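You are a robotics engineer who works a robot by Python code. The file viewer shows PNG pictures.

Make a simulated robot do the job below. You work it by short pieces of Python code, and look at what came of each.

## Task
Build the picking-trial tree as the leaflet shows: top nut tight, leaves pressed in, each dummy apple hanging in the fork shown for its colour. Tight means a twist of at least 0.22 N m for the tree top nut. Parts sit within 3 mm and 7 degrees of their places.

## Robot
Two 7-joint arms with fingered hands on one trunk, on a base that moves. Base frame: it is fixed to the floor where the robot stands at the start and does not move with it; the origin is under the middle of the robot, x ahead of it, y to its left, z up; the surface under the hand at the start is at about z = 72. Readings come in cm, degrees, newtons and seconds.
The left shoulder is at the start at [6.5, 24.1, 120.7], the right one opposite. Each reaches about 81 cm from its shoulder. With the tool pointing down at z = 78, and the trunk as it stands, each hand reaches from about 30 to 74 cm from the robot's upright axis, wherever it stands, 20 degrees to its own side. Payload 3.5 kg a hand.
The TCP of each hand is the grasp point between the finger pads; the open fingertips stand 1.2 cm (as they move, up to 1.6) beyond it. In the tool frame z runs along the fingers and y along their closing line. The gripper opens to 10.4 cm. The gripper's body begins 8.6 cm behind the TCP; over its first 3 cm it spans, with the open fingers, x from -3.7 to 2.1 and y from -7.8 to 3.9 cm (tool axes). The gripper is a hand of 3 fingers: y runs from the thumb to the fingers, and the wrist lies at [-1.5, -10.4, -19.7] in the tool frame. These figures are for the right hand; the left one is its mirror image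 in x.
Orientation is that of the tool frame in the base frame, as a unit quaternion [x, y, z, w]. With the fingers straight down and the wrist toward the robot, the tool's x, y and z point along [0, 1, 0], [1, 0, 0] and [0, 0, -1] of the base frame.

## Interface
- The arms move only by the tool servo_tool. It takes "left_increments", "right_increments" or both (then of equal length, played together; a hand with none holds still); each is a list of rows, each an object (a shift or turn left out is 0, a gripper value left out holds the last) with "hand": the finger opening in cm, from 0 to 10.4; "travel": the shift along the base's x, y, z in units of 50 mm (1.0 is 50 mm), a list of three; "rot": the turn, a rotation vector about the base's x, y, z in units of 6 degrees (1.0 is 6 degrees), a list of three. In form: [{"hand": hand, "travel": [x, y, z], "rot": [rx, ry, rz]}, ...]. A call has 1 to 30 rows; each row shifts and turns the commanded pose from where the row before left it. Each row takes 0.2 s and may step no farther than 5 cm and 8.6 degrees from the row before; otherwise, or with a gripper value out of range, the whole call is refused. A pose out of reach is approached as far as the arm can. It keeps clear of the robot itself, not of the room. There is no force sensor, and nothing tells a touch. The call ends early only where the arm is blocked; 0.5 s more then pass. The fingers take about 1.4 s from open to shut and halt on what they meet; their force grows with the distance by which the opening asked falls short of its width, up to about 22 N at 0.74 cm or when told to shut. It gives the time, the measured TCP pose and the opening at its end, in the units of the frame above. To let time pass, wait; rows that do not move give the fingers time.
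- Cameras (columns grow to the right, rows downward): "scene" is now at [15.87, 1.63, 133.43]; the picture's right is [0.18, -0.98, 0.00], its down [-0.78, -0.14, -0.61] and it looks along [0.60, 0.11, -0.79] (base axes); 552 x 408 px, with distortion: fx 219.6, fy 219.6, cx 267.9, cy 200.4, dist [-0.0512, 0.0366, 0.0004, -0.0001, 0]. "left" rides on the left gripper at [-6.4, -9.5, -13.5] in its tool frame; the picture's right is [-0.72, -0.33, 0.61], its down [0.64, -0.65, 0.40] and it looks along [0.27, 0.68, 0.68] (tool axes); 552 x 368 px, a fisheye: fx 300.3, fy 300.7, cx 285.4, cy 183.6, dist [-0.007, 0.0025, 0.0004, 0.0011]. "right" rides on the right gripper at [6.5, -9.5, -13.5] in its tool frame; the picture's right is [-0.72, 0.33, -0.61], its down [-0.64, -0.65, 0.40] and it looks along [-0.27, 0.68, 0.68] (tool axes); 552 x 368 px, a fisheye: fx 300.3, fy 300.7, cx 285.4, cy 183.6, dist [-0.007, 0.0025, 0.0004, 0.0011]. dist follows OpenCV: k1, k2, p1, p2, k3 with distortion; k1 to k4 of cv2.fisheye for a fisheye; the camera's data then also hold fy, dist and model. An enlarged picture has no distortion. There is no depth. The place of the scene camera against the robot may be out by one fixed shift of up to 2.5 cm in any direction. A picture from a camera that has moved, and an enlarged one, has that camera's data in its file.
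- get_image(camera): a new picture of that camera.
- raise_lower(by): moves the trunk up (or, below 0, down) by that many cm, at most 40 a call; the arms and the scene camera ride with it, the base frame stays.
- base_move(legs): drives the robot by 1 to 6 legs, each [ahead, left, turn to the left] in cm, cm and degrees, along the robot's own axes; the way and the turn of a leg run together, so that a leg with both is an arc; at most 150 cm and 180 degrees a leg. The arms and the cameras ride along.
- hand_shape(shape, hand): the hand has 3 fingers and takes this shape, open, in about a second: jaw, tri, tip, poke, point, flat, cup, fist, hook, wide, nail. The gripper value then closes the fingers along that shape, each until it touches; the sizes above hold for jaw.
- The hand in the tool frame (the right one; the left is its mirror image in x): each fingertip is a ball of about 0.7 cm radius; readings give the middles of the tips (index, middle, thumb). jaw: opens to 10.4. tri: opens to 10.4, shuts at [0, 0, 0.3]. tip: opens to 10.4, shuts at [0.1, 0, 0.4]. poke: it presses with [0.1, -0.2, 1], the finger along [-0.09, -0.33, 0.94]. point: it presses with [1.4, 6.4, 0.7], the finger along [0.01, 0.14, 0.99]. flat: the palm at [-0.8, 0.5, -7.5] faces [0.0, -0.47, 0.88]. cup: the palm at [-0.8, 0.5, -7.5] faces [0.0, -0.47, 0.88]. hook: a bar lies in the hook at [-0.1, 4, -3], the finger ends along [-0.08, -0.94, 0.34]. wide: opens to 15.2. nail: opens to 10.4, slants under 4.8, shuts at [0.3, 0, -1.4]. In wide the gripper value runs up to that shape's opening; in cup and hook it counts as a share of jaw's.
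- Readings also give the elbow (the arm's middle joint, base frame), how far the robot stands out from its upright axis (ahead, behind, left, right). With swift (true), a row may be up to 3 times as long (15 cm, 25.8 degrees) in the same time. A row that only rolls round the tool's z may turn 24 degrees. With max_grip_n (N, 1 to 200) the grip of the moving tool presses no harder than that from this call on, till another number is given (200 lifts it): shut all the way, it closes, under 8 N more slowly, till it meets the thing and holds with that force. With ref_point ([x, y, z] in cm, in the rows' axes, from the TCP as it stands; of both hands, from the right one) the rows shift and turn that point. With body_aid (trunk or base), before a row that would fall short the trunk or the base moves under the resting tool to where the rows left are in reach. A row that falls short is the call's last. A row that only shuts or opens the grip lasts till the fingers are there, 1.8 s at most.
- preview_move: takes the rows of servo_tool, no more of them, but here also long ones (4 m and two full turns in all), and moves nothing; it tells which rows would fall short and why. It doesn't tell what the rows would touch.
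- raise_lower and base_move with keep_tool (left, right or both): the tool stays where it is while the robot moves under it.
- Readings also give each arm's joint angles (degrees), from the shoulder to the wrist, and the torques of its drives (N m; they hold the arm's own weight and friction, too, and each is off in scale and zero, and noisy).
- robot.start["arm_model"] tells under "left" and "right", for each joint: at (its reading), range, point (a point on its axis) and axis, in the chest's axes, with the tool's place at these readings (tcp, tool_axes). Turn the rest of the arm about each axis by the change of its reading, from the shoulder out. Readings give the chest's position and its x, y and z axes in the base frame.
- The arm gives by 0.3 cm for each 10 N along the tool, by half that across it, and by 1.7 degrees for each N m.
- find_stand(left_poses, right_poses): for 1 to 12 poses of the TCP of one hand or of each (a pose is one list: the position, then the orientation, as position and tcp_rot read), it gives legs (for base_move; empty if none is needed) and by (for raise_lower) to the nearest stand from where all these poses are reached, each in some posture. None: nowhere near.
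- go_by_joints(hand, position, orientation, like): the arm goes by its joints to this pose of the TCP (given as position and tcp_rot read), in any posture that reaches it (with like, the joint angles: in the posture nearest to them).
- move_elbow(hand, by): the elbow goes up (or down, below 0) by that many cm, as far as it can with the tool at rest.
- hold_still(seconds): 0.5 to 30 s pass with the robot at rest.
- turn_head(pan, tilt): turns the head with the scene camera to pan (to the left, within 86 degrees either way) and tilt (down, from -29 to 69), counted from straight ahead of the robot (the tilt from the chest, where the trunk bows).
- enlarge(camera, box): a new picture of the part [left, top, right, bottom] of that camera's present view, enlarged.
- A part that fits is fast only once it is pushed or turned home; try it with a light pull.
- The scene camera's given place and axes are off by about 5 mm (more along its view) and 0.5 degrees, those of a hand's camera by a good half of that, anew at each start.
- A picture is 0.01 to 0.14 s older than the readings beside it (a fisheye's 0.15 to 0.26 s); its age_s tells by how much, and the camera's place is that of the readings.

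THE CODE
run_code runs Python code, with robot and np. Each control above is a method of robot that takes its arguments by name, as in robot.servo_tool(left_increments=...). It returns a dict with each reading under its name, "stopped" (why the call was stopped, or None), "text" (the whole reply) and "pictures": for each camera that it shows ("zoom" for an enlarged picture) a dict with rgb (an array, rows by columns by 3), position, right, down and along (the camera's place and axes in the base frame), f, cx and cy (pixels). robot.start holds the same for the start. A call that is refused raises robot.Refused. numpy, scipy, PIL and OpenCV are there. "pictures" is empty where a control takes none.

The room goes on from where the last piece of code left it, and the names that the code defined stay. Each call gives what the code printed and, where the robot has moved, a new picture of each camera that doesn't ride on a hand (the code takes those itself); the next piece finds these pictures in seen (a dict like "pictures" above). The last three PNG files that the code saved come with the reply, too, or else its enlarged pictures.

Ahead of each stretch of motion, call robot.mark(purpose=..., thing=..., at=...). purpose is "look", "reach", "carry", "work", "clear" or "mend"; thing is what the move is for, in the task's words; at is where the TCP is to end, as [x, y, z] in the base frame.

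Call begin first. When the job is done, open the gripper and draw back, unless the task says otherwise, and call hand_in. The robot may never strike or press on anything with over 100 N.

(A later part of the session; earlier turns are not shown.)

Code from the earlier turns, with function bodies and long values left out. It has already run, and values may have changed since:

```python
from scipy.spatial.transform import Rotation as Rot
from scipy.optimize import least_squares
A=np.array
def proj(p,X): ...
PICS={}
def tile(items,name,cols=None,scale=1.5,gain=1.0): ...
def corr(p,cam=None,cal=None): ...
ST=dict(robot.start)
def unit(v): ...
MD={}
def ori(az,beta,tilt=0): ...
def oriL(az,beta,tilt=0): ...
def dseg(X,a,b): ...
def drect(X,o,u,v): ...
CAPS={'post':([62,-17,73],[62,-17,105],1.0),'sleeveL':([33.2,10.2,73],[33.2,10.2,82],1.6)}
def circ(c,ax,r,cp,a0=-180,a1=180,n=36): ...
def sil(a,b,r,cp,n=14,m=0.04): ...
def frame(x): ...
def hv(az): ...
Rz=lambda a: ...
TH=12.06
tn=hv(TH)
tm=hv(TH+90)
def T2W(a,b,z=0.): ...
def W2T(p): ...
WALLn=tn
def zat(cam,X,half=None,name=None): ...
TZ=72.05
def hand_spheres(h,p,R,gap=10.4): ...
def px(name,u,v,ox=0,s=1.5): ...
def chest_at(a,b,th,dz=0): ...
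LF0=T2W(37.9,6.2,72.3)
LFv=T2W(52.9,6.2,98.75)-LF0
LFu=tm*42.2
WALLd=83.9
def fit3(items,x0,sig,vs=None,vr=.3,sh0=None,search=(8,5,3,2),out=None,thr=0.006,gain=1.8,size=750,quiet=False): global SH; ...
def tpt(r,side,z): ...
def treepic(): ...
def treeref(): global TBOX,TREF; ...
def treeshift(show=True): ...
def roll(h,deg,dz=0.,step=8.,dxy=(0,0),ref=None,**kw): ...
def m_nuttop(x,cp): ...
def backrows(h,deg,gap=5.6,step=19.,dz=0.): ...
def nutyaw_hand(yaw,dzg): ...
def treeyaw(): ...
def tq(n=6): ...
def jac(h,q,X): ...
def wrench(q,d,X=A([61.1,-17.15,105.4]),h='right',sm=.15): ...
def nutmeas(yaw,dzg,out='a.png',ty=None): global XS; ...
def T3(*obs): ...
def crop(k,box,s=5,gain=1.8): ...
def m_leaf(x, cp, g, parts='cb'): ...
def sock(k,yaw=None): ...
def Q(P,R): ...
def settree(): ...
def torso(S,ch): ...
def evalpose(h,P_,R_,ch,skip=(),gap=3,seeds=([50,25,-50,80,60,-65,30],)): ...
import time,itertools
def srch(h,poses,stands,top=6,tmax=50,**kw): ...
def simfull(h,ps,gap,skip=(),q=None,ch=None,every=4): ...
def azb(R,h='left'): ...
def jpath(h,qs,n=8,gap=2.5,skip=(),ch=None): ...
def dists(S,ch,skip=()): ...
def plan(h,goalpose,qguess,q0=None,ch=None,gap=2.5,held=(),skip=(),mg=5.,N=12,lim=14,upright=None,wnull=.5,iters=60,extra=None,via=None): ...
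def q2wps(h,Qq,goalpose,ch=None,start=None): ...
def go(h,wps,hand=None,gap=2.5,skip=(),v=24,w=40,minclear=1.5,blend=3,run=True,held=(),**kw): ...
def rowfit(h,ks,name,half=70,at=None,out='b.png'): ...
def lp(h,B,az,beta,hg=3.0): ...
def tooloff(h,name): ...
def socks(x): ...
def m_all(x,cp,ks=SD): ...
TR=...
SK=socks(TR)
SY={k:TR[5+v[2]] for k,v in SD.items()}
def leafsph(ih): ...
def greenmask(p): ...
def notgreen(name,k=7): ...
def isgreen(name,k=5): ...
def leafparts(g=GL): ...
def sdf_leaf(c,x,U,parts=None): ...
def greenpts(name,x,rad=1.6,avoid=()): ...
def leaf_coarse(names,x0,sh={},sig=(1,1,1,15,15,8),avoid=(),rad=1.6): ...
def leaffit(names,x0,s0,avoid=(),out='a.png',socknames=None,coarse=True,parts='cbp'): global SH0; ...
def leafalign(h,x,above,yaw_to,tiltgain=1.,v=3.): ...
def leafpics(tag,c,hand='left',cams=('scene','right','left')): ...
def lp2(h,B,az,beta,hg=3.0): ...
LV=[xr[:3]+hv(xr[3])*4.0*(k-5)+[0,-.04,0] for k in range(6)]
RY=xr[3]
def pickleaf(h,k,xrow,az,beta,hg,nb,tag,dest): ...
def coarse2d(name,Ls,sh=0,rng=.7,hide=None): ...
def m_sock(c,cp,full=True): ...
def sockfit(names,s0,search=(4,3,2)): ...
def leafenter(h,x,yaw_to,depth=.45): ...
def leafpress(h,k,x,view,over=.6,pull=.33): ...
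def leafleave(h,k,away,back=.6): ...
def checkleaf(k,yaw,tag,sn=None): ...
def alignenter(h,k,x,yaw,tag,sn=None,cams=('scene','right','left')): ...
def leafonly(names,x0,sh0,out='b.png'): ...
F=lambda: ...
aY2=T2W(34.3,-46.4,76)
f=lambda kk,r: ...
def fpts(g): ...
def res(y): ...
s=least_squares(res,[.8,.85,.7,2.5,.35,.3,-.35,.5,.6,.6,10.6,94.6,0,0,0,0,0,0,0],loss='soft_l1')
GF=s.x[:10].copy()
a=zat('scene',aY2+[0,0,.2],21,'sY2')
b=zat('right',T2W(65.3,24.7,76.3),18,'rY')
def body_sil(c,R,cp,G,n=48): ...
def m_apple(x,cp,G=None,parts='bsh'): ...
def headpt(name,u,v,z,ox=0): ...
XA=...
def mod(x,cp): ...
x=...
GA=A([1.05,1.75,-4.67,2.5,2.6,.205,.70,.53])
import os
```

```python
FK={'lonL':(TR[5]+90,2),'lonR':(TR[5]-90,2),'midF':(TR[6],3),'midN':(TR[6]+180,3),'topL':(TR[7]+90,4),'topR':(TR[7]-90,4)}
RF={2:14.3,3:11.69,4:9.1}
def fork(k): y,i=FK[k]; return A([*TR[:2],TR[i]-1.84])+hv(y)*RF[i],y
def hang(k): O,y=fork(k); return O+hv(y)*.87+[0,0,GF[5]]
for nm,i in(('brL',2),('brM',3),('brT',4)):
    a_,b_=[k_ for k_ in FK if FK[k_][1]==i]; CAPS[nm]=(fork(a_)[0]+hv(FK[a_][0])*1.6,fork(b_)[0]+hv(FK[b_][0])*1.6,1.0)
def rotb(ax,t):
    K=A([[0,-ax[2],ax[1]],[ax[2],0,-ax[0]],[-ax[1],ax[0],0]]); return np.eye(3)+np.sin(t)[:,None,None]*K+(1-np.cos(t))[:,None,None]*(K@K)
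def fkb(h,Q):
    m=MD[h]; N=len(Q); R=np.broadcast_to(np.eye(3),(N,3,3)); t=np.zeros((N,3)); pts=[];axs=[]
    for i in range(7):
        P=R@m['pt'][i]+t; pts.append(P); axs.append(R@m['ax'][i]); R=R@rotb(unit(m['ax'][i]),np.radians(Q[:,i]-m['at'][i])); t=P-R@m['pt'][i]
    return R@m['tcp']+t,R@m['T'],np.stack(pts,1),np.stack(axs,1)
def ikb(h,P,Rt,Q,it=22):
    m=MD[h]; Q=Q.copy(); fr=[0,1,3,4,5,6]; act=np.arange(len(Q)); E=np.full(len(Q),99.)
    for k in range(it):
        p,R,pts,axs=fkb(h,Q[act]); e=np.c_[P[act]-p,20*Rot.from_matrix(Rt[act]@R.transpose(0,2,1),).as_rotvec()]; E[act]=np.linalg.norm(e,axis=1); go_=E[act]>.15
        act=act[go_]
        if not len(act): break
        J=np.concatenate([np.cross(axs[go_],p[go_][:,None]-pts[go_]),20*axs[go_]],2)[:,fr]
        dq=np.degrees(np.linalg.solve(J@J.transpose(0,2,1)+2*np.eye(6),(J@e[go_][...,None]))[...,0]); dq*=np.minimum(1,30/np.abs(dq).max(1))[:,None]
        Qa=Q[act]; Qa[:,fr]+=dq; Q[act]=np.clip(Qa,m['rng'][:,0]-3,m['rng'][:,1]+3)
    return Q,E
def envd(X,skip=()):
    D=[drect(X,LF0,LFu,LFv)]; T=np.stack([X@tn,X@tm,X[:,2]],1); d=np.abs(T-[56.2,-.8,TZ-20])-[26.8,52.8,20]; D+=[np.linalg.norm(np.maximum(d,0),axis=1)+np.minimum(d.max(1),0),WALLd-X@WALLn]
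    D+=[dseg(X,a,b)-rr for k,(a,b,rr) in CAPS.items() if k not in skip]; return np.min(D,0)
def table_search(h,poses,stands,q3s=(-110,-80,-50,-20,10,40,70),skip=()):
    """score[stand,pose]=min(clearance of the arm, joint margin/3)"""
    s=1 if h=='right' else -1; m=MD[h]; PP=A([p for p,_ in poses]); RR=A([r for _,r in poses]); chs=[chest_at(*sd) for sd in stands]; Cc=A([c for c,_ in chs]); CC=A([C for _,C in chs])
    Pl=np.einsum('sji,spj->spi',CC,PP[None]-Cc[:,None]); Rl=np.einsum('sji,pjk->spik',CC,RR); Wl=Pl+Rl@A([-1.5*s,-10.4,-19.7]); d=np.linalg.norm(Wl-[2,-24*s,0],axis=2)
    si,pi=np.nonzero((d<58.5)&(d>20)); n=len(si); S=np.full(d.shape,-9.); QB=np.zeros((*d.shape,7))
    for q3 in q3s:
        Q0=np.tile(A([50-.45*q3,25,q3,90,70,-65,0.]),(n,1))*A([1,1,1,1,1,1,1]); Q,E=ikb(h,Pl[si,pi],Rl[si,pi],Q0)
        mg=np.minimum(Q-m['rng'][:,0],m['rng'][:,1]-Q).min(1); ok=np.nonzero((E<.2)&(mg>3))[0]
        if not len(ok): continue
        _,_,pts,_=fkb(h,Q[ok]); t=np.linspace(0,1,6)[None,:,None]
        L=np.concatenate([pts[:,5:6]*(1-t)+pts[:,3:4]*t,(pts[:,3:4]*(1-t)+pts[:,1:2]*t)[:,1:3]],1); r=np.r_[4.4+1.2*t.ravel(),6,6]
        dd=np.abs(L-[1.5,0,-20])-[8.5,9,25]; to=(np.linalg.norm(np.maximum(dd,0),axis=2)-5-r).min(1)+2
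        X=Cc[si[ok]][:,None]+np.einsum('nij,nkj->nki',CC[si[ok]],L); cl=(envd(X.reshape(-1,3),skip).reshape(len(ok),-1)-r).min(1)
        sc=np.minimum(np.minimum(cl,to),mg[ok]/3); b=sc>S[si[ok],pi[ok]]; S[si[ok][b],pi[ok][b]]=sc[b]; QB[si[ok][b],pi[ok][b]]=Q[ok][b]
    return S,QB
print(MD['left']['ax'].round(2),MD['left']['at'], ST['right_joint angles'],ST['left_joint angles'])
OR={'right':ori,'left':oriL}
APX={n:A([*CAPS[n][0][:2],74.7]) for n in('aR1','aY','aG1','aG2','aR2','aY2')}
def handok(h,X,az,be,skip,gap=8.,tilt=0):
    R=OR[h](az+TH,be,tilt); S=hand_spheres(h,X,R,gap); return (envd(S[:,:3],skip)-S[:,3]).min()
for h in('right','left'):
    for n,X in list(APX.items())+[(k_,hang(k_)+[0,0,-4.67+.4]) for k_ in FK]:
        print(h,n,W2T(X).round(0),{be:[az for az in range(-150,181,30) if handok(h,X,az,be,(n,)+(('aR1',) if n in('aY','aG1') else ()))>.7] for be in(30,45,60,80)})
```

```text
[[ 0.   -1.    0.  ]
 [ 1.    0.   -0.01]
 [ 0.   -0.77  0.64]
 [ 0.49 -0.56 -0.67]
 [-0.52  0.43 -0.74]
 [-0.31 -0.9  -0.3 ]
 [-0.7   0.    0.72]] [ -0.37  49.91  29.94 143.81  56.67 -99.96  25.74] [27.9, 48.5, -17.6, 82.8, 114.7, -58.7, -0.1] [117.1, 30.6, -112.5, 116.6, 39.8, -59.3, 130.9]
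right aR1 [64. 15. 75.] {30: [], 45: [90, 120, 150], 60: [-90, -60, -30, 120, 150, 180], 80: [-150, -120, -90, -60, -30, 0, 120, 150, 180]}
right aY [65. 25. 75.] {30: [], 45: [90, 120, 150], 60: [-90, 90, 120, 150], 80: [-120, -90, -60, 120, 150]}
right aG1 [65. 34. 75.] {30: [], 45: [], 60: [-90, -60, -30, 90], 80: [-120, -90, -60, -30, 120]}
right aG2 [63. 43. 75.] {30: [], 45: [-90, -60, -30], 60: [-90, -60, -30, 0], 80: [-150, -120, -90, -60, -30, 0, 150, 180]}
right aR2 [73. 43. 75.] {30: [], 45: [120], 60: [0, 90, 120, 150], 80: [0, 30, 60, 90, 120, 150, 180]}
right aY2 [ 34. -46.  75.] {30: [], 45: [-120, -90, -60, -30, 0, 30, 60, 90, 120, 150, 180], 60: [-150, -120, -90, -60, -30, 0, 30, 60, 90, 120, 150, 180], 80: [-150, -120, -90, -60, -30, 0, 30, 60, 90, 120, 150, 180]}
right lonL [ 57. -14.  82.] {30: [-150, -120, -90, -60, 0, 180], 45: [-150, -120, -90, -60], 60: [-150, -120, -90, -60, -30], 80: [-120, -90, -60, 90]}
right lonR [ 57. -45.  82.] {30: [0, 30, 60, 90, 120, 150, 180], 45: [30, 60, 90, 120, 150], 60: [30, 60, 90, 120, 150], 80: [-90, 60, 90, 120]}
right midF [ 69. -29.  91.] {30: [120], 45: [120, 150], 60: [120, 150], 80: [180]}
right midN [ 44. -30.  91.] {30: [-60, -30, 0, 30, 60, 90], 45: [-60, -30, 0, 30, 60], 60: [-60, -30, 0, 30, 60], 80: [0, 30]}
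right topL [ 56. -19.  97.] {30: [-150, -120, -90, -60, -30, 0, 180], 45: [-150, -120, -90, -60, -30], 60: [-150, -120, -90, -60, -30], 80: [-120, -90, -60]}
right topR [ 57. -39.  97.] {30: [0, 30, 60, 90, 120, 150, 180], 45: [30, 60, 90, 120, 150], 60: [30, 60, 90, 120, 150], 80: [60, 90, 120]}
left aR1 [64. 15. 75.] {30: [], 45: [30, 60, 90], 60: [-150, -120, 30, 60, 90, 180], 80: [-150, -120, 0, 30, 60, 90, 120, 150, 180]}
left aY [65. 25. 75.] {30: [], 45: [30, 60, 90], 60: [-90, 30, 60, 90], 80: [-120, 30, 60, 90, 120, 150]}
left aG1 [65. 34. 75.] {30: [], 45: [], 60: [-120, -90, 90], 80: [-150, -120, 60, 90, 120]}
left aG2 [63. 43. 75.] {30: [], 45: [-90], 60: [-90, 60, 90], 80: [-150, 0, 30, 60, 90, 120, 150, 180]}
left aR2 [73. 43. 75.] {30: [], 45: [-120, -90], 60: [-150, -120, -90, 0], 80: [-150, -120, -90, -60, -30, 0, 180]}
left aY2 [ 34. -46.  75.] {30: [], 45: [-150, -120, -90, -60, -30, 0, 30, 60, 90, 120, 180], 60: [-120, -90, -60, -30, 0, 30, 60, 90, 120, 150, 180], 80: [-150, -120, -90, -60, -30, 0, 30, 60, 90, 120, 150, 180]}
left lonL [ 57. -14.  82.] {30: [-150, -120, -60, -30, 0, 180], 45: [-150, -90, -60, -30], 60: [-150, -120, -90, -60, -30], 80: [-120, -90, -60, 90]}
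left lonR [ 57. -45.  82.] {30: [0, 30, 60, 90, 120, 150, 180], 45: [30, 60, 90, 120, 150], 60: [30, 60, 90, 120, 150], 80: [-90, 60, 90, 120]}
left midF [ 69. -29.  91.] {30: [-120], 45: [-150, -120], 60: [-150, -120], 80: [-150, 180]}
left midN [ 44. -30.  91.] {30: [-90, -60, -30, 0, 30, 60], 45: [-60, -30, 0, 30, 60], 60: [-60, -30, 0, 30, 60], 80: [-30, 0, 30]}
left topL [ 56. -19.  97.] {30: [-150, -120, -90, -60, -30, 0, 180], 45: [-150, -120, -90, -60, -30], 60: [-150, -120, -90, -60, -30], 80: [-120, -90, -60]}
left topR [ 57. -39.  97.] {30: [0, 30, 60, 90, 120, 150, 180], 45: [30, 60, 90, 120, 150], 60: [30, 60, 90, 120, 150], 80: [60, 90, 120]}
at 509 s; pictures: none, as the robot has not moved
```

```python
def gpose(h,X,az,be,tilt=0):
    s=1 if h=='right' else -1; R=OR[h](az+TH,be,tilt); return A(X,float)-R@A([-.2*s,0,.3]),R
def handok(h,X,az,be,skip,gap=8.,tilt=0):
    S=hand_spheres(h,*gpose(h,X,az,be,tilt),gap); return (envd(S[:,:3],skip)-S[:,3]).min()
CAPS0=dict(CAPS)
def world(hung=(),gone=()):
    CAPS.clear(); CAPS.update({k_:v for k_,v in CAPS0.items() if k_ not in gone}); CAPS['LlonR']=(SK['lonR']+[0,0,1],SK['lonR']+[0,0,5],1.1)
    for k_ in hung: CAPS['A'+k_]=(hang(k_)-[0,0,4.7],hang(k_)-[0,0,4.69],2.85)
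JOBS={'aR1':((),()),'aY':((),('aR1',)),'aG1':((),('aR1',)),'aG2':((),('aR1',)),'aR2':((),('aR1','aG1')),'aY2':((),()),
      'lonL':((),()),'lonR':(('lonL',),()),'midF':(('lonL','lonR'),()),'midN':(('lonL','lonR'),()),'topL':(('lonL','lonR','midF','midN'),()),'topR':(('lonL','lonR','midF','midN'),())}
STS=[(a_,b_,t_,z_) for a_ in(5,13) for b_ in(-24,-12,0,12,24) for t_ in(-40,-20,0,20,40,60) for z_ in(-12,-4,4)]
BES=(45,60,75); RES={}
def dojob(h,n):
    world(*JOBS[n]); X=APX[n] if n in APX else hang(n)+[0,0,-4.67+.4]
    L=[(az,be) for be in BES for az in range(-165,181,15) if handok(h,X,az,be,(n,))>.6]
    S,QB=table_search(h,[gpose(h,X,az,be) for az,be in L],STS,skip=(n,)); RES[h,n]=(L,S,QB); world()
    print(h,n,len(L),'stands ok',(S.max(1)>3).sum(),'best',S.max().round(1),STS[S.max(1).argmax()],L[S.max(0).argmax()])
t0=time.time()
for n in JOBS:
    dojob('right',n)
    if time.time()-t0>45: break
print(time.time()-t0)
```

```text
right aR1 36 stands ok 102 best 11.0 (13, 12, 60, -4) (150, 60)
right aY 26 stands ok 68 best 10.2 (13, 12, 60, -4) (135, 45)
right aG1 21 stands ok 29 best 8.5 (13, 24, 60, 4) (-45, 75)
right aG2 34 stands ok 18 best 9.5 (13, 24, 60, 4) (180, 75)
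right aR2 29 stands ok 18 best 9.7 (13, 24, 60, 4) (135, 75)
right aY2 68 stands ok 173 best 18.5 (5, 12, -20, 4) (60, 75)
right lonL 26 stands ok 65 best 12.2 (13, 12, 60, 4) (-90, 60)
right lonR 28 stands ok 158 best 14.8 (13, 0, 0, -4) (75, 45)
right midF 12 stands ok 61 best 9.1 (13, -24, 40, 4) (135, 60)
right midN 27 stands ok 113 best 14.6 (5, 12, -40, -12) (75, 45)
right topL 28 stands ok 94 best 10.0 (5, 0, 60, 4) (-75, 60)
right topR 28 stands ok 154 best 15.0 (13, 12, -40, -12) (60, 45)
49.478322982788086
at 509 s; pictures: none, as the robot has not moved
```

```python
t0=time.time()
for h in('right','left'):
  for n in JOBS:
    if (h,n) not in RES and time.time()-t0<50: dojob(h,n)
print(time.time()-t0)
```

```text
left aR1 38 stands ok 41 best 8.0 (13, 0, -40, 4) (60, 75)
left aY 28 stands ok 31 best 8.3 (13, 12, -40, 4) (60, 75)
left aG1 17 stands ok 21 best 8.2 (13, 24, -40, 4) (60, 75)
left aG2 27 stands ok 54 best 10.3 (13, 24, -20, -12) (-150, 60)
left aR2 29 stands ok 33 best 11.3 (13, 24, 0, -12) (-105, 45)
left aY2 68 stands ok 31 best 7.6 (5, -12, -40, -4) (-105, 60)
left lonL 25 stands ok 84 best 11.8 (5, -24, 0, 4) (-60, 60)
left lonR 27 stands ok 0 best 0.6 (13, -24, -40, -12) (150, 60)
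left midF 12 stands ok 57 best 9.8 (13, -24, -40, 4) (-150, 75)
left midN 26 stands ok 28 best 7.0 (5, -24, 20, 4) (-75, 45)
left topL 29 stands ok 95 best 13.8 (5, -24, 0, 4) (-105, 60)
left topR 29 stands ok 21 best 9.2 (13, -24, -40, 4) (135, 75)
30.82354235649109
at 509 s; pictures: none, as the robot has not moved
```

```python
def bybeta(h,n):
    L,S,QB=RES[h,n]; be=A([b for _,b in L]); return np.stack([S[:,be==b].max(1) if (be==b).any() else np.full(len(S),-9.) for b in BES],1)
COL={'R':(['aR1','aR2'],['lonL','midF']),'G':(['aG1','aG2'],['lonR','topL']),'Y':(['aY','aY2'],['midN','topR'])}
for c_,(aps,fks) in COL.items():
    for a_ in aps:
        for f_ in fks:
            for h in('right','left'):
                M=np.minimum(bybeta(h,a_),bybeta(h,f_)); sc=M.max(1); o=np.argsort(-sc)[:4]
                if sc.max()>1.5: print(a_,f_,h,(sc>3).sum(),[(STS[i],BES[M[i].argmax()],round(sc[i],1)) for i in o if sc[i]>1.5])
for i,sd in enumerate(STS):
    okR=[n for n in JOBS if RES['right',n][1][i].max()>3]; okL=[n for n in JOBS if RES['left',n][1][i].max()>3]
    if len(okR)>=8 or len(set(okR+okL))>=10: print(sd,'R',okR,'L',okL)
```

```text
3, 24, -40, -4), 45, np.float64(5.3)), ((5, 24, -40, -4), 75, np.float64(5.1)), ((13, 12, -40, 4), 75, np.float64(4.9)), ((13, 24, -40, 4), 75, np.float64(4.7))]
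aR2 midF right 0 [((13, 0, 60, -4), 75, np.float64(2.6)), ((13, 12, 60, 4), 75, np.float64(2.2)), ((13, 0, 60, 4), 60, np.float64(1.8))]
aR2 midF left 14 [((13, 12, -40, -4), 75, np.float64(6.6)), ((13, 0, -40, -12), 60, np.float64(6.4)), ((13, -12, -20, -12), 75, np.float64(5.9)), ((13, 12, -40, -12), 75, np.float64(5.8))]
aG1 lonR right 11 [((13, 24, 40, 4), 75, np.float64(4.8)), ((13, 12, 40, -4), 60, np.float64(4.7)), ((13, 0, 60, 4), 60, np.float64(4.5)), ((13, 0, 40, -4), 75, np.float64(4.2))]
aG1 topL right 15 [((13, 0, 60, -4), 60, np.float64(5.5)), ((13, 24, 40, 4), 75, np.float64(5.3)), ((13, 24, 60, 4), 60, np.float64(5.2)), ((13, 0, 60, 4), 75, np.float64(5.1))]
aG1 topL left 16 [((13, 24, -40, 4), 75, np.float64(8.2)), ((13, 12, -40, -4), 75, np.float64(7.7)), ((13, 12, -40, 4), 75, np.float64(7.4)), ((13, 24, -40, -4), 75, np.float64(7.3))]
aG2 lonR right 5 [((13, 12, 40, -4), 60, np.float64(4.8)), ((13, 24, 40, 4), 75, np.float64(4.8)), ((5, 24, 40, -4), 75, np.float64(3.3)), ((13, 24, 40, -4), 75, np.float64(3.2))]
aG2 topL right 9 [((13, 24, 40, 4), 75, np.float64(6.7)), ((13, 12, 60, 4), 60, np.float64(6.2)), ((13, 0, 60, -4), 60, np.float64(5.5)), ((13, 24, 60, 4), 60, np.float64(5.2))]
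aG2 topL left 29 [((13, 12, -40, -12), 60, np.float64(8.1)), ((13, 24, -40, 4), 75, np.float64(8.1)), ((13, 24, -40, -4), 75, np.float64(7.9)), ((13, 24, -40, -12), 75, np.float64(7.4))]
aY midN right 29 [((13, 24, 60, 4), 60, np.float64(9.8)), ((13, 24, 60, -4), 60, np.float64(8.3)), ((5, 24, 60, -4), 75, np.float64(7.2)), ((13, 24, 40, -4), 60, np.float64(6.8))]
aY midN left 5 [((13, -12, -40, -12), 75, np.float64(4.4)), ((13, -12, -40, -4), 75, np.float64(3.5)), ((13, -24, -20, -12), 75, np.float64(3.4)), ((13, -12, -40, 4), 75, np.float64(3.1))]
aY topR right 43 [((13, 12, 40, 4), 45, np.float64(7.8)), ((13, -12, 60, 4), 75, np.float64(6.5)), ((5, 12, 60, 4), 60, np.float64(6.1)), ((13, 24, 40, 4), 45, np.float64(6.0))]
aY topR left 13 [((13, -12, -40, -4), 60, np.float64(6.5)), ((13, -12, -40, 4), 60, np.float64(6.5)), ((13, -12, -40, -12), 60, np.float64(6.0)), ((13, -24, -40, -4), 60, np.float64(5.3))]
aY2 midN right 112 [((5, 12, -40, -12), 45, np.float64(14.6)), ((13, 24, 0, 4), 45, np.float64(14.6)), ((5, 12, -20, 4), 45, np.float64(14.6)), ((5, 12, -40, -4), 45, np.float64(14.6))]
aY2 midN left 12 [((5, -24, -40, 4), 75, np.float64(4.7)), ((5, -24, 0, 4), 45, np.float64(4.6)), ((5, 0, -40, -4), 45, np.float64(4.4)), ((5, -12, -40, 4), 45, np.float64(4.1))]
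aY2 topR right 154 [((13, 12, -40, -12), 45, np.float64(15.0)), ((13, 0, -40, -4), 45, np.float64(14.9)), ((13, 12, 0, 4), 45, np.float64(14.9)), ((5, 12, 0, 4), 45, np.float64(14.9))]
aY2 topR left 14 [((5, -24, -40, 4), 75, np.float64(5.5)), ((5, -12, -40, -4), 75, np.float64(5.3)), ((5, -12, -40, 4), 75, np.float64(5.3)), ((5, -24, -40, -4), 60, np.float64(5.2))]
(5, -12, 60, 4) R ['aR1', 'aY', 'aY2', 'lonL', 'lonR', 'midF', 'topL', 'topR'] L []
(5, 0, 20, 4) R ['aR1', 'aY2', 'lonL', 'lonR', 'midF', 'midN', 'topL', 'topR'] L []
(5, 0, 60, -4) R ['aR1', 'aY', 'aG1', 'aY2', 'lonL', 'lonR', 'topL', 'topR'] L []
(5, 0, 60, 4) R ['aR1', 'aY', 'aY2', 'lonL', 'lonR', 'midF', 'midN', 'topL', 'topR'] L []
(5, 12, -40, -4) R ['aY2', 'lonR', 'midN', 'topR'] L ['aR1', 'aY', 'aG1', 'aG2', 'lonL', 'midF', 'midN', 'topL']
(5, 12, 40, -4) R ['aR1', 'aY', 'aY2', 'lonL', 'lonR', 'midN', 'topL', 'topR'] L []
(5, 12, 60, -4) R ['aR1', 'aY', 'aG1', 'aG2', 'aR2', 'aY2', 'lonL', 'midN', 'topL', 'topR'] L []
(5, 12, 60, 4) R ['aR1', 'aY', 'aG1', 'aR2', 'aY2', 'lonL', 'lonR', 'midN', 'topL', 'topR'] L []
(5, 24, -40, -4) R ['aY2', 'lonL', 'midN', 'topL', 'topR'] L ['aR1', 'aY', 'aG1', 'aG2', 'aR2', 'lonL', 'topL']
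(5, 24, 40, -4) R ['aR1', 'aY', 'aG1', 'aG2', 'aR2', 'aY2', 'lonL', 'lonR', 'midN', 'topL', 'topR'] L []
(5, 24, 60, -12) R ['aR1', 'aY', 'aG1', 'aG2', 'aY2', 'lonL', 'midN', 'topL'] L []
(5, 24, 60, -4) R ['aR1', 'aY', 'aG1', 'aG2', 'aR2', 'aY2', 'lonL', 'midN'] L []
(5, 24, 60, 4) R ['aR1', 'aY', 'aG1', 'aG2', 'aR2', 'aY2', 'lonL', 'midN', 'topL', 'topR'] L []
(13, -24, 60, 4) R ['aR1', 'aY', 'aY2', 'lonL', 'lonR', 'midF', 'topL', 'topR'] L []
(13, -12, -40, -12) R ['aY2', 'lonR', 'topR'] L ['aR1', 'aY', 'aG1', 'aR2', 'aY2', 'lonL', 'midF', 'midN', 'topL', 'topR']
(13, -12, -40, -4) R ['aY2', 'lonR', 'midN', 'topR'] L ['aR1', 'aY', 'aG1', 'aG2', 'aR2', 'aY2', 'lonL', 'midF', 'midN', 'topL', 'topR']
(13, -12, -40, 4) R ['aY2', 'lonR', 'midN', 'topR'] L ['aR1', 'aY', 'aG1', 'aY2', 'lonL', 'midF', 'midN', 'topL', 'topR']
(13, -12, 60, -4) R ['aR1', 'aY', 'aG1', 'aY2', 'lonL', 'lonR', 'midF', 'topL'] L []
(13, -12, 60, 4) R ['aR1', 'aY', 'aY2', 'lonL', 'lonR', 'midF', 'topL', 'topR'] L []
(13, 0, -40, -12) R ['aY2', 'lonR', 'midN', 'topR'] L ['aR1', 'aY', 'aG1', 'aG2', 'aR2', 'aY2', 'midF', 'topL', 'topR']
(13, 0, -40, -4) R ['aY2', 'lonR', 'midN', 'topR'] L ['aR1', 'aY', 'aG1', 'aG2', 'aR2', 'aY2', 'lonL', 'midF', 'topL', 'topR']
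(13, 0, -40, 4) R ['aY2', 'lonR', 'midN', 'topR'] L ['aR1', 'aY', 'aG1', 'aG2', 'aR2', 'lonL', 'midF', 'topL']
(13, 0, -20, -4) R ['aY2', 'lonR', 'midN', 'topR'] L ['aR1', 'aY', 'aG1', 'aG2', 'lonL', 'midF', 'topL']
(13, 0, 0, 4) R ['aR1', 'aY2', 'lonL', 'lonR', 'midF', 'midN', 'topL', 'topR'] L ['lonL', 'topL']
(13, 0, 40, -4) R ['aR1', 'aY', 'aG1', 'aY2', 'lonR', 'midF', 'topL', 'topR'] L []
(13, 0, 60, -4) R ['aR1', 'aY', 'aG1', 'aG2', 'aR2', 'aY2', 'lonL', 'topL'] L []
(13, 0, 60, 4) R ['aR1', 'aY', 'aG1', 'aG2', 'aY2', 'lonL', 'lonR', 'midF', 'topL', 'topR'] L []
(13, 12, -40, -12) R ['aY2', 'lonR', 'midN', 'topR'] L ['aR1', 'aY', 'aG1', 'aG2', 'aR2', 'lonL', 'midF', 'topL']
(13, 12, -40, -4) R ['aY2', 'lonR', 'midN', 'topR'] L ['aR1', 'aY', 'aG1', 'aG2', 'aR2', 'lonL', 'midF', 'topL']
(13, 12, -40, 4) R ['aY2', 'lonR', 'midN', 'topR'] L ['aR1', 'aY', 'aG1', 'aG2', 'aR2', 'lonL', 'midF', 'topL']
(13, 12, -20, -12) R ['aR1', 'aY2', 'lonR', 'midN', 'topR'] L ['aG2', 'aR2', 'lonL', 'midF', 'topL']
(13, 12, -20, -4) R ['aR1', 'aY2', 'lonL', 'lonR', 'midN', 'topR'] L ['aR1', 'aY', 'aG1', 'aG2', 'aR2', 'lonL', 'midF', 'topL']
(13, 12, -20, 4) R ['aY2', 'lonL', 'lonR', 'midN', 'topR'] L ['aR1', 'aY', 'aG1', 'aG2', 'lonL', 'topL']
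(13, 12, 20, 4) R ['aR1', 'aY', 'aY2', 'lonL', 'lonR', 'midN', 'topL', 'topR'] L []
(13, 12, 40, -4) R ['aR1', 'aY', 'aG1', 'aG2', 'aR2', 'aY2', 'lonL', 'lonR', 'topL', 'topR'] L []
(13, 12, 40, 4) R ['aR1', 'aY', 'aG1', 'aY2', 'lonL', 'lonR', 'midN', 'topL', 'topR'] L []
(13, 12, 60, -4) R ['aR1', 'aY', 'aG1', 'aG2', 'aR2', 'aY2', 'lonL', 'midN', 'topL'] L []
(13, 12, 60, 4) R ['aR1', 'aY', 'aG1', 'aG2', 'aR2', 'aY2', 'lonL', 'lonR', 'midN', 'topL', 'topR'] L []
(13, 24, -40, -12) R ['aR1', 'aY2', 'lonL', 'lonR', 'midN', 'topL', 'topR'] L ['aG1', 'aG2', 'aR2', 'lonL', 'midF', 'topL']
(13, 24, -40, -4) R ['aY2', 'lonL', 'lonR', 'midN', 'topL', 'topR'] L ['aR1', 'aY', 'aG1', 'aG2', 'aR2', 'lonL', 'midF', 'topL']
(13, 24, -40, 4) R ['aY2', 'lonL', 'midN', 'topL', 'topR'] L ['aR1', 'aY', 'aG1', 'aG2', 'aR2', 'lonL', 'topL']
(13, 24, -20, -4) R ['aR1', 'aY2', 'lonL', 'lonR', 'midN', 'topR'] L ['aR1', 'aY', 'aG1', 'aG2', 'aR2', 'topL']
(13, 24, 0, -4) R ['aR1', 'aY', 'aY2', 'lonL', 'lonR', 'midN', 'topL', 'topR'] L ['aG2', 'aR2']
(13, 24, 20, 4) R ['aR1', 'aY', 'aY2', 'lonL', 'lonR', 'midN', 'topL', 'topR'] L ['aG2']
(13, 24, 40, -4) R ['aR1', 'aY', 'aG1', 'aG2', 'aR2', 'aY2', 'lonL', 'lonR', 'midN', 'topL', 'topR'] L ['aG2']
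(13, 24, 40, 4) R ['aR1', 'aY', 'aG1', 'aG2', 'aR2', 'aY2', 'lonL', 'lonR', 'midN', 'topL', 'topR'] L []
(13, 24, 60, -12) R ['aR1', 'aY', 'aG1', 'aG2', 'aR2', 'aY2', 'lonL', 'midN'] L []
(13, 24, 60, -4) R ['aR1', 'aY', 'aG1', 'aG2', 'aR2', 'aY2', 'lonL', 'midN', 'topL'] L []
(13, 24, 60, 4) R ['aR1', 'aY', 'aG1', 'aG2', 'aR2', 'aY2', 'lonL', 'midN', 'topL', 'topR'] L []
at 509 s; pictures: none, as the robot has not moved
```

```python
STS2=[(a_,b_,t_,z_) for a_ in(-3,5,13) for b_ in(-24,-16,-8,0,8,16) for t_ in(15,30,45,60) for z_ in(-10,-4,2)]
world(); CAPS.pop('LlonR')
LB=(30,40,50,58)
for be in LB:
    S=hand_spheres('right',*lp2('right',SK['lonR']+[0,0,2.2],SY['lonR']+90,be),3); S2=hand_spheres('right',*lp2('right',LV[0],RY,be),3)
    print(be,(envd(S[:,:3])-S[:,3]).min().round(1),(envd(S2[:,:3],('lf0',))-S2[:,3]).min().round(1))
Sl,Ql=table_search('right',[lp2('right',LV[0],RY,be) for be in LB]+[lp2('right',SK['lonR'],SY['lonR']+90,be) for be in LB],STS2)
R2={}
for n in('aG1','aG2','aY','lonR'):
    world(*{'aG1':((),()),'aG2':((),()),'aY':((),()),'lonR':((),())}[n]); X=APX[n] if n in APX else hang(n)+[0,0,-4.27]
    L=[(az,be) for be in BES for az in range(-45,181,15) if handok('right',X,az,be,(n,))>.6]
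    R2[n]=(L,*table_search('right',[gpose('right',X,az,be) for az,be in L],STS2,skip=(n,)))
world()
def bb(n):
    L,S,QB=R2[n]; be=A([b for _,b in L]); return np.stack([S[:,be==b].max(1) if (be==b).any() else np.full(len(S),-9.) for b in BES],1)
g1=np.minimum(bb('aG1'),bb('lonR')).max(1); g2=np.minimum(bb('aG2'),bb('lonR')).max(1); yy=bb('aY').max(1)
for i,sd in enumerate(STS2):
    if max(g1[i],g2[i])>2.5 or np.minimum(Sl[i,:4],Sl[i,4:])[:3].max()>6: print(sd,'rack',Sl[i,:4].round(0),'sock',Sl[i,4:].round(0),'g1',g1[i].round(1),'g2',g2[i].round(1),'y',yy[i].round(1))
```

```text
30 3.0 2.5
40 1.6 2.5
50 0.2 2.5
58 -1.0 2.5
(-3, -24, 60, 2) rack [2. 4. 7. 6.] sock [9. 9. 9. 8.] g1 -9.0 g2 -9.0 y -9.0
(-3, -16, 45, -10) rack [7. 8. 6. 4.] sock [7. 6. 3. 2.] g1 -9.0 g2 -9.0 y 0.8
(-3, -16, 45, -4) rack [4. 7. 7. 6.] sock [12. 11.  9.  8.] g1 -9.0 g2 -9.0 y -9.0
(-3, -8, 30, -10) rack [5. 5. 6. 5.] sock [10.  9.  8.  7.] g1 -9.0 g2 -9.0 y -1.3
(-3, -8, 45, -4) rack [5. 7. 7. 6.] sock [11. 11.  9.  8.] g1 -9.0 g2 -9.0 y -0.0
(-3, -8, 45, 2) rack [2. 6. 7. 8.] sock [12. 12. 12. 11.] g1 -9.0 g2 -9.0 y -9.0
(5, 8, 45, -10) rack [-5. -6. -7. -7.] sock [-9. -9. -9. -9.] g1 2.7 g2 1.9 y 3.1
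(5, 16, 45, -4) rack [ 0. -1. -2. -4.] sock [-9. -9. -9.  3.] g1 2.6 g2 3.2 y 4.9
(5, 16, 60, 2) rack [-9. -0. -1. -2.] sock [-9. -9. -9. -9.] g1 2.4 g2 3.0 y 6.4
(13, -16, 60, -4) rack [0. 1. 3. 1.] sock [ 1. -9. -9. -9.] g1 3.2 g2 -9.0 y 3.2
(13, -8, 45, -10) rack [-7. -7. -5. -4.] sock [-9. -9. -9.  2.] g1 2.9 g2 -2.1 y 5.0
(13, -8, 45, -4) rack [-6. -6. -5. -3.] sock [ 3. -9. -9. -9.] g1 3.0 g2 -9.0 y 4.0
(13, -8, 60, 2) rack [-8. -3. -2. -1.] sock [ 2.  1. -9. -9.] g1 3.8 g2 -3.7 y 7.9
(13, 0, 30, -10) rack [-8. -8. -8. -8.] sock [-9. -9. -9. -9.] g1 3.7 g2 -2.7 y 3.7
(13, 0, 45, -10) rack [-8. -8. -8. -8.] sock [-9. -9. -9. -9.] g1 3.1 g2 3.1 y 5.1
(13, 0, 45, -4) rack [-7. -8. -8. -8.] sock [ 1. -9. -9. -9.] g1 4.7 g2 2.2 y 5.1
(13, 0, 45, 2) rack [-8. -7. -6. -7.] sock [ 4.  3.  2. -9.] g1 3.4 g2 -3.7 y 6.9
(13, 0, 60, 2) rack [-8. -8. -7. -6.] sock [ 2. -9. -9. -9.] g1 3.4 g2 3.4 y 8.6
(13, 8, 30, -10) rack [-7. -8. -8. -8.] sock [-9. -9. -9. -9.] g1 4.8 g2 2.1 y 3.2
(13, 8, 30, -4) rack [-7. -8. -8. -8.] sock [6. 3. 4. 4.] g1 3.5 g2 0.8 y 4.7
(13, 8, 45, -10) rack [-7. -7. -8. -8.] sock [-9. -9. -9. -9.] g1 4.0 g2 3.7 y 4.5
(13, 8, 45, -4) rack [-7. -7. -8. -8.] sock [ 1. -9. -9. -9.] g1 3.8 g2 3.8 y 7.0
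(13, 8, 45, 2) rack [-7. -7. -8. -8.] sock [ 4.  2.  2. -9.] g1 4.6 g2 3.8 y 7.4
(13, 16, 30, -10) rack [-5. -7. -7. -7.] sock [ 2. -9. -9. -9.] g1 4.9 g2 2.8 y 2.7
(13, 16, 30, -4) rack [-5. -6. -7. -7.] sock [6. 4. 3. 3.] g1 4.0 g2 4.2 y 5.4
(13, 16, 30, 2) rack [-5. -7. -7. -7.] sock [-9.  9.  7.  9.] g1 3.0 g2 1.7 y 5.4
(13, 16, 45, -10) rack [-5. -6. -7. -7.] sock [-9. -9. -9. -9.] g1 3.4 g2 3.4 y 4.7
(13, 16, 45, 2) rack [-9. -6. -7. -7.] sock [-9. -9.  3. -9.] g1 4.1 g2 4.7 y 7.5
at 509 s; pictures: none, as the robot has not moved
```

```python
STS3=[(13.5,b_,t_,z_) for b_ in(4,10,16,22,26) for t_ in(20,27,34,41,48) for z_ in(-10,-6,-2,2)]
BES=(50,58,66,75); R2={}
for n in('aG1','aY','lonR'):
    world(*{'aG1':((),()),'aY':(('lonR',),('aG1',)),'lonR':((),())}[n]); X=APX[n] if n in APX else hang(n)+[0,0,-4.27]
    L=[(az,be) for be in BES for az in range(30,166,10) if handok('right',X,az,be,(n,))>.8]
    R2[n]=(L,*table_search('right',[gpose('right',X,az,be) for az,be in L],STS3,skip=(n,),q3s=(-110,-90,-70,-50,-30,-10,10,30,50,70)))
world()
g1=np.minimum(bb('aG1'),bb('lonR')); yy=bb('aY'); sc=np.minimum(g1.max(1),yy.max(1))
def bestpose(n,i,be,RR=None):
    L,S,QB=(RR or R2)[n]; j=np.argmax(np.where(A([b for _,b in L])==be,S[i],-99)); return L[j],S[i,j].round(1),QB[i,j].round(0).tolist()
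for i in np.argsort(-sc)[:7]:
    be=BES[g1[i].argmax()]; print(STS3[i],sc[i].round(1),'\n  ',bestpose('aG1',i,be),'\n  ',bestpose('lonR',i,be),'\n  ',bestpose('aY',i,BES[yy[i].argmax()]))
print(bb('aG1').max(0),STS3[bb('aG1').max(1).argmax()])
```

```text
(13.5, 16, 41, 2) 5.4 
   ((140, 75), np.float64(5.4), [70.0, 45.0, -110.0, 87.0, 24.0, -21.0, 87.0]) 
   ((90, 75), np.float64(5.5), [-47.0, 47.0, 70.0, 18.0, 116.0, -72.0, -76.0]) 
   ((160, 66), np.float64(8.4), [55.0, 57.0, -90.0, 78.0, 131.0, -24.0, -42.0])
(13.5, 4, 48, 2) 5.3 
   ((140, 75), np.float64(5.5), [72.0, 35.0, -110.0, 73.0, 32.0, -22.0, 87.0]) 
   ((140, 75), np.float64(5.3), [-50.0, 40.0, 70.0, 35.0, 106.0, -92.0, -99.0]) 
   ((150, 66), np.float64(9.0), [69.0, 50.0, -110.0, 80.0, 94.0, -4.0, 17.0])
(13.5, 4, 41, -2) 5.2 
   ((130, 66), np.float64(5.2), [77.0, 31.0, -110.0, 78.0, 29.0, -24.0, 102.0]) 
   ((130, 66), np.float64(6.1), [-48.0, 44.0, 70.0, 43.0, 109.0, -95.0, -80.0]) 
   ((160, 75), np.float64(6.6), [79.0, 44.0, -110.0, 84.0, 79.0, -16.0, 21.0])
(13.5, 10, 41, 2) 5.1 
   ((140, 75), np.float64(5.1), [72.0, 35.0, -110.0, 77.0, 32.0, -21.0, 82.0]) 
   ((120, 75), np.float64(6.2), [-43.0, 49.0, 70.0, 23.0, 106.0, -87.0, -91.0]) 
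   ((150, 66), np.float64(8.2), [69.0, 49.0, -110.0, 80.0, 124.0, -7.0, -18.0])
(13.5, 16, 34, -2) 5.1 
   ((140, 75), np.float64(5.1), [78.0, 40.0, -110.0, 90.0, 36.0, -25.0, 76.0]) 
   ((100, 75), np.float64(6.3), [-47.0, 50.0, 70.0, 33.0, 112.0, -77.0, -72.0]) 
   ((160, 66), np.float64(8.0), [76.0, 52.0, -110.0, 83.0, 136.0, -22.0, -39.0])
(13.5, 22, 41, 2) 5.0 
   ((140, 75), np.float64(5.3), [68.0, 55.0, -110.0, 94.0, 15.0, -19.0, 91.0]) 
   ((60, 75), np.float64(5.0), [-51.0, 41.0, 70.0, 28.0, 116.0, -51.0, -49.0]) 
   ((160, 75), np.float64(7.5), [66.0, 66.0, -110.0, 91.0, 129.0, -10.0, -43.0])
(13.5, 10, 27, -10) 5.0 
   ((140, 75), np.float64(5.1), [93.0, 25.0, -110.0, 90.0, 52.0, -33.0, 70.0]) 
   ((130, 75), np.float64(7.9), [118.0, 123.0, -110.0, 57.0, 125.0, -86.0, -77.0]) 
   ((140, 58), np.float64(5.0), [30.0, 12.0, -10.0, 96.0, 48.0, -77.0, 3.0])
[-9.    5.1   7.23  7.12] (13.5, 4, 48, -10)
at 509 s; pictures: none, as the robot has not moved
```

```python
STS4=[(13.5,b_,t_,z_) for b_ in(-6,0,6,12,18) for t_ in(-45,-37,-29,-21) for z_ in(-9,-4,1)]
BES=(60,75,90,102); R4={}
J4={('left','aR1'):(('lonR',),('aG1',)),('left','lonL'):(('lonR',),()),('left','aR2'):((),('aG1','aR1')),('left','midF'):(('lonL','lonR'),()),('left','aG2'):((),('aG1','aR1','aR2')),('left','topL'):(('lonL','lonR','midF','midN'),()),
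    ('left','aY'):((),('aG1','aR1','aR2','aG2')),('left','topR'):(('lonL','lonR','midF','midN'),()),('right','lonR'):((),()),('right','aY2'):((),()),('right','midN'):(('lonL','lonR'),())}
t0=time.time()
for (h,n),w in J4.items():
    world(*w); X=APX[n] if n in APX else hang(n)+[0,0,-4.27]
    L=[(az,be) for be in (BES if h=='left' else (45,60,75)) for az in range(-165,181,15) if handok(h,X,az,be,(n,))>.8]
    R4[h,n]=(L,*table_search(h,[gpose(h,X,az,be) for az,be in L],STS4,skip=(n,),q3s=(-120,-95,-70,-45,-20,5,30,55)))
world(); print(time.time()-t0)
def b4(key,bes):
    L,S,QB=R4[key]; be=A([b for _,b in L]); return np.stack([S[:,be==b].max(1) if (be==b).any() else np.full(len(S),-9.) for b in bes],1)
PAIRS=[('left','aR1','lonL'),('left','aR2','midF'),('left','aG2','topL'),('left','aY','topR'),('right','aY2','midN'),('right','lonR','lonR')]
M={p:np.minimum(b4((p[0],p[1]),bes),b4((p[0],p[2]),bes)) for p in PAIRS for bes in [BES if p[0]=='left' else (45,60,75) if p[1]=='aY2' else (60,75)]}
tab=np.stack([M[p].max(1) for p in PAIRS],1)
for i in np.argsort(-tab.min(1))[:10]: print(STS4[i],tab[i].round(1))
```

```text
33.48119282722473
(13.5, 0, -45, 1) [ 7.7  8.1  6.6  6.8 13.1 10.6]
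(13.5, 0, -45, -9) [ 7.   6.1  5.4  6.9  7.8 13.1]
(13.5, -6, -37, -4) [ 6.7  6.9  6.   5.9  5.3 13.8]
(13.5, -6, -37, 1) [ 7.   6.1  5.   5.9  8.3 13.1]
(13.5, 0, -37, -9) [ 7.   8.   5.9  4.9  5.1 13.8]
(13.5, 6, -45, -9) [ 7.8  8.3  7.5  4.9 10.7 12.2]
(13.5, 0, -37, -4) [ 7.   7.9  6.1  4.8  7.5 13.1]
(13.5, 0, -45, -4) [ 7.7  7.7  4.8  6.8 10.1 12.3]
(13.5, -6, -45, -4) [ 7.4  8.2  4.7  7.7  7.9 12.2]
(13.5, -6, -45, 1) [ 7.   7.6  4.5  7.2 10.8 10.9]
at 509 s; pictures: none, as the robot has not moved
```

```python
def listposes(key,i,top=4,thr=4):
    L,S,QB=R4[key]; o=np.argsort(-S[i])
    for be in sorted({b for _,b in L}):
        js=[j for j in o if L[j][1]==be and S[i,j]>thr][:top]
        for j in js: print('   ',key[1],L[j],S[i,j].round(1),QB[i,j].round(0).astype(int).tolist())
i=STS4.index((13.5,0,-37,-4))
for key in R4: listposes(key,i,top=2)
print({k_:v for k_,v in ST.items() if 'stand' in k_ or 'out' in k_})
```

```text
aR1 (75, 60) 7.4 [85, 51, -120, 83, 102, -92, -118]
    aR1 (60, 60) 7.1 [85, 51, -120, 91, 92, -94, -120]
    aR1 (60, 75) 8.4 [88, 59, -120, 93, 97, -87, -135]
    aR1 (45, 75) 7.5 [87, 59, -120, 99, 88, -89, -140]
    aR1 (135, 90) 7.0 [86, 82, -120, 91, 133, -56, -117]
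    aR1 (60, 90) 6.5 [89, 65, -120, 91, 105, -83, -153]
    aR1 (120, 102) 6.8 [85, 84, -120, 92, 135, -56, -139]
    aR1 (105, 102) 6.0 [86, 79, -120, 88, 131, -65, -147]
    lonL (-150, 60) 4.2 [92, 60, -120, 116, 52, -14, 64]
    lonL (-90, 75) 4.2 [92, 35, -120, 130, 29, -91, 150]
    lonL (120, 90) 7.7 [100, 41, -120, 96, 131, -48, -85]
    lonL (105, 90) 6.8 [99, 36, -120, 89, 134, -58, -98]
    lonL (120, 102) 9.0 [99, 48, -120, 105, 122, -36, -86]
    lonL (105, 102) 8.5 [99, 44, -120, 98, 131, -47, -104]
    aR2 (0, 90) 7.9 [-30, 98, -20, 83, 69, -56, 142]
    aR2 (-15, 90) 6.5 [-7, 98, -45, 89, 57, -50, 139]
    aR2 (-30, 102) 8.1 [-42, 107, -20, 86, 63, -43, 126]
    aR2 (-15, 102) 6.5 [-44, 91, 5, 80, 62, -66, 117]
    midF (-135, 60) 9.6 [91, 40, -95, 85, 78, -33, 53]
    midF (-120, 60) 6.8 [90, 40, -95, 94, 52, -42, 88]
    midF (-150, 75) 9.8 [94, 35, -95, 81, 83, -42, 31]
    midF (-165, 75) 6.7 [108, 28, -120, 71, 129, -32, -11]
    midF (180, 90) 8.9 [109, 27, -120, 75, 118, -32, -19]
    midF (-165, 90) 7.5 [95, 32, -95, 82, 78, -46, 17]
    aG2 (90, 60) 6.1 [75, 83, -120, 73, 97, -83, -145]
    aG2 (75, 60) 4.8 [75, 87, -120, 85, 84, -82, -146]
    aG2 (135, 75) 4.6 [43, 81, -95, 39, 142, -89, -154]
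    aG2 (105, 75) 4.4 [8, 84, -45, 60, 110, -87, -159]
    aG2 (0, 102) 5.5 [-13, 102, -45, 97, 73, -57, 142]
    aG2 (-15, 102) 4.1 [-20, 106, -45, 103, 60, -49, 146]
    topL (-150, 60) 7.2 [120, 55, -120, 122, 83, -27, 58]
    topL (-135, 60) 4.5 [99, 59, -95, 131, 57, -48, 86]
    topL (-90, 75) 4.7 [129, 24, -120, 130, 66, -81, 150]
    topL (-135, 75) 4.3 [125, 45, -120, 131, 57, -51, 97]
    topL (-75, 90) 8.6 [130, 11, -120, 112, 89, -89, 145]
    topL (-90, 90) 8.5 [130, 16, -120, 119, 81, -84, 136]
    topL (120, 102) 11.7 [104, 46, -95, 105, 120, -59, -66]
    topL (105, 102) 11.0 [104, 42, -95, 98, 127, -68, -84]
    aY (75, 60) 7.0 [83, 66, -120, 86, 94, -91, -127]
    aY (60, 60) 6.7 [83, 67, -120, 95, 83, -92, -129]
    aY (60, 75) 7.6 [86, 73, -120, 94, 90, -87, -146]
    aY (45, 75) 6.4 [85, 74, -120, 101, 79, -88, -151]
    aY (150, 90) 6.0 [55, 92, -95, 82, 146, -57, -128]
    aY (135, 90) 5.9 [83, 88, -120, 79, 139, -65, -134]
    aY (120, 102) 5.8 [-17, 89, -20, 80, 139, -67, -155]
    aY (135, 102) 5.4 [80, 94, -120, 83, 146, -58, -149]
    topR (-120, 102) 4.8 [103, -9, -95, 63, 58, -90, 76]
    lonR (75, 45) 13.7 [67, 27, -70, 53, 118, -42, -12]
    lonR (60, 45) 12.3 [76, 36, -95, 72, 112, -15, 19]
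    lonR (75, 60) 13.1 [68, 29, -70, 66, 88, -41, 10]
    lonR (90, 60) 13.1 [72, 22, -70, 48, 107, -52, -21]
    lonR (105, 75) 10.6 [84, 21, -95, 51, 120, -47, -35]
    lonR (90, 75) 9.9 [60, 19, -45, 65, 64, -61, -8]
    aY2 (60, 45) 15.4 [8, 49, -20, 95, 95, -37, -4]
    aY2 (75, 45) 14.5 [17, 44, -20, 83, 101, -56, -20]
    aY2 (90, 60) 16.1 [34, 54, -45, 87, 102, -50, -26]
    aY2 (105, 60) 16.0 [40, 48, -45, 77, 104, -66, -40]
    aY2 (120, 75) 17.6 [55, 54, -70, 85, 107, -54, -51]
    aY2 (105, 75) 17.0 [35, 53, -45, 93, 89, -54, -32]
    midN (75, 45) 7.5 [102, 51, -120, 121, 45, -12, 93]
    midN (60, 45) 4.3 [35, 45, -45, 131, 41, -53, 73]
    midN (30, 75) 4.3 [115, 17, -120, 131, 50, -82, 151]
{'stands out': [60.1, 24.0, 43.9, 53.2], "right joints allow a turn about the tool's z of": [120.0, -40.0], "left joints allow a turn about the tool's z of": [360.0, -130.0]}
at 509 s; pictures: none, as the robot has not moved
```

```python
STS4=[(13.5,b_,t_,z_) for b_ in(6,12,18,24) for t_ in(-36,-28,-20,-12) for z_ in(-14,-9,-4)]
BES=(45,55,65,75); R4={}
J4={('left','aR1'):(('lonR',),('aG1',)),('left','lonL'):(('lonR',),()),('right','aR1'):(('lonR',),('aG1',)),('right','lonL'):(('lonR',),()),('left','aR2'):((),('aG1',)),('left','midF'):(('lonL','lonR'),()),('left','aG2'):((),('aG1','aR1','aR2')),('left','topL'):(('lonL','lonR','midF','midN'),()),
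    ('right','lonR'):((),()),('right','aY2'):((),()),('right','midN'):(('lonL','lonR'),())}
t0=time.time()
for (h,n),w in J4.items():
    world(*w); X=APX[n] if n in APX else hang(n)+[0,0,-4.27]
    L=[(az,be) for be in BES for az in range(-165,181,15) if handok(h,X,az,be,(n,))>.8 and not(h=='left' and n in('aR2','aG2') and az>-30)]
    R4[h,n]=(L,*table_search(h,[gpose(h,X,az,be) for az,be in L],STS4,skip=(n,),q3s=(-120,-95,-70,-45,-20,5,30,55)))
world(); print(time.time()-t0)
PAIRS=[('left','aR1','lonL'),('right','aR1','lonL'),('left','aR2','midF'),('left','aG2','topL'),('right','aY2','midN'),('right','lonR','lonR')]
M={p:np.minimum(b4((p[0],p[1]),BES),b4((p[0],p[2]),BES)) for p in PAIRS}
tab=np.stack([M[p].max(1) for p in PAIRS],1); sc=np.minimum(tab[:,:2].max(1),tab[:,2:].min(1))
for i in np.argsort(-sc)[:10]: print(STS4[i],tab[i].round(1))
i=sc.argmax()
for key in R4: print(key); listposes(key,i,top=2)
```

```text
32.85668730735779
(13.5, 18, -36, -4) [ 5.7  1.8  6.9  7.2 14.6 10.1]
(13.5, 18, -36, -9) [ 5.2  1.2  7.5  6.5 14.6 11. ]
(13.5, 12, -36, -9) [ 4.8 -9.   8.3  4.6 11.2 13.6]
(13.5, 12, -36, -4) [ 5.2 -9.   5.9  4.5 13.6 13.6]
(13.5, 12, -36, -14) [ 4.7 -9.   5.8  4.3  9.4 13.7]
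(13.5, 12, -28, -9) [ 4.8  2.8  4.2  5.9  8.9 14.3]
(13.5, 18, -28, -9) [ 4.4  3.7  4.2  8.8 13.2 13. ]
(13.5, 12, -20, -9) [ 4.7  3.4  4.1  6.7  7.2 14.1]
(13.5, 24, -36, -9) [ 4.4  3.8  3.9  9.  14.6  8.3]
(13.5, 24, -36, -14) [ 2.1  3.8  4.4  8.2 14.6 10.8]
('left', 'aR1')
    aR1 (-150, 55) 4.4 [63, 68, -95, 91, 147, -25, -45]
    aR1 (-150, 65) 6.0 [84, 68, -120, 100, 132, -10, -30]
    aR1 (60, 65) 5.6 [86, 20, -120, 60, 109, -96, -127]
    aR1 (180, 75) 8.4 [87, 62, -120, 93, 136, -28, -58]
    aR1 (45, 75) 7.0 [88, 25, -120, 71, 105, -92, -139]
('left', 'lonL')
    lonL (-150, 55) 5.0 [93, 25, -120, 84, 90, -8, 47]
    lonL (-75, 75) 5.7 [97, -4, -120, 82, 58, -83, 154]
    lonL (-90, 75) 4.5 [98, 2, -120, 90, 50, -76, 145]
('right', 'aR1')
('right', 'lonL')
('left', 'aR2')
    aR2 (-105, 45) 6.1 [33, 86, -95, 66, 44, 50, 93]
    aR2 (-90, 45) 5.5 [-20, 90, -45, 81, 70, 42, 76]
    aR2 (-120, 55) 6.9 [19, 86, -70, 65, 18, 47, 98]
    aR2 (-105, 55) 6.8 [-45, 95, -20, 78, 56, 40, 78]
    aR2 (-120, 65) 7.5 [-9, 93, -45, 77, 26, 33, 86]
    aR2 (-105, 65) 6.1 [-17, 98, -45, 88, 68, 27, 60]
    aR2 (-135, 75) 7.9 [-4, 93, -45, 79, 10, 31, 85]
    aR2 (-120, 75) 6.8 [-12, 99, -45, 88, 48, 21, 62]
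('left', 'midF')
    midF (-120, 45) 7.8 [95, 1, -120, 38, 123, -13, 47]
    midF (-105, 45) 4.8 [98, 1, -120, 51, 51, -23, 129]
    midF (-120, 55) 7.2 [90, -1, -95, 34, 81, -31, 59]
('left', 'aG2')
    aG2 (-120, 45) 7.2 [-40, 49, 30, 76, 133, -60, -48]
    aG2 (-105, 45) 6.1 [46, 93, -120, 87, 60, 52, 69]
    aG2 (-135, 55) 7.1 [7, 93, -70, 79, 23, 51, 79]
    aG2 (-120, 55) 6.2 [56, 97, -120, 88, 37, 41, 74]
    aG2 (-135, 65) 6.1 [5, 99, -70, 90, 34, 39, 64]
    aG2 (-150, 65) 5.1 [-38, 56, 30, 83, 117, -65, -60]
    aG2 (-150, 75) 6.2 [-26, 106, -45, 94, 43, 38, 43]
    aG2 (-165, 75) 4.5 [-44, 62, 30, 88, 117, -61, -73]
('left', 'topL')
    topL (-150, 45) 10.5 [95, 26, -95, 83, 105, -29, 38]
    topL (-135, 45) 10.2 [95, 29, -95, 96, 61, -31, 89]
    topL (-150, 55) 11.5 [98, 24, -95, 85, 90, -35, 48]
    topL (-135, 55) 11.5 [98, 25, -95, 95, 61, -41, 87]
    topL (-135, 65) 12.4 [101, 21, -95, 94, 61, -51, 84]
    topL (-150, 65) 12.3 [101, 21, -95, 87, 80, -43, 55]
    topL (-135, 75) 11.5 [103, 15, -95, 91, 61, -61, 81]
    topL (-120, 75) 10.6 [103, 12, -95, 92, 55, -72, 99]
('right', 'lonR')
    lonR (45, 45) 8.8 [63, 19, -20, 28, 78, -46, -8]
    lonR (30, 45) 8.7 [77, 37, -95, 54, 87, -9, 58]
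    lonR (45, 55) 10.1 [80, 30, -95, 39, 126, -25, 4]
    lonR (30, 55) 7.2 [91, 32, -120, 55, 74, -11, 85]
    lonR (45, 65) 8.8 [91, 27, -120, 44, 124, -19, 20]
    lonR (30, 65) 6.1 [93, 29, -120, 55, 71, -22, 84]
    lonR (60, 75) 8.1 [90, 21, -120, 32, 138, -30, -10]
    lonR (45, 75) 7.0 [84, 28, -95, 47, 77, -33, 41]
('right', 'aY2')
    aY2 (30, 45) 16.4 [14, 35, 5, 76, 75, -42, 8]
    aY2 (45, 45) 16.2 [25, 35, 5, 60, 86, -57, -16]
    aY2 (45, 55) 17.1 [35, 59, -45, 70, 111, -28, -8]
    aY2 (30, 55) 17.1 [64, 68, -95, 82, 23, -4, 110]
    aY2 (45, 65) 18.0 [24, 50, -20, 78, 71, -41, 11]
    aY2 (60, 65) 17.8 [32, 47, -20, 66, 86, -52, -18]
    aY2 (60, 75) 18.5 [39, 58, -45, 75, 82, -37, -2]
    aY2 (45, 75) 18.5 [36, 60, -45, 84, 57, -35, 34]
('right', 'midN')
    midN (75, 45) 14.6 [51, 54, -45, 90, 106, -53, 6]
    midN (60, 45) 13.6 [32, 47, -20, 103, 78, -55, 29]
    midN (60, 55) 12.1 [87, 66, -95, 108, 80, -27, 49]
    midN (45, 55) 9.1 [86, 67, -95, 117, 45, -35, 92]
    midN (60, 65) 10.9 [90, 63, -95, 111, 66, -37, 60]
    midN (45, 65) 8.6 [110, 59, -120, 118, 43, -40, 101]
    midN (0, 75) 8.6 [112, 36, -120, 116, 54, -84, 146]
    midN (45, 75) 8.5 [112, 54, -120, 118, 46, -51, 99]
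at 509 s; pictures: none, as the robot has not moved
```

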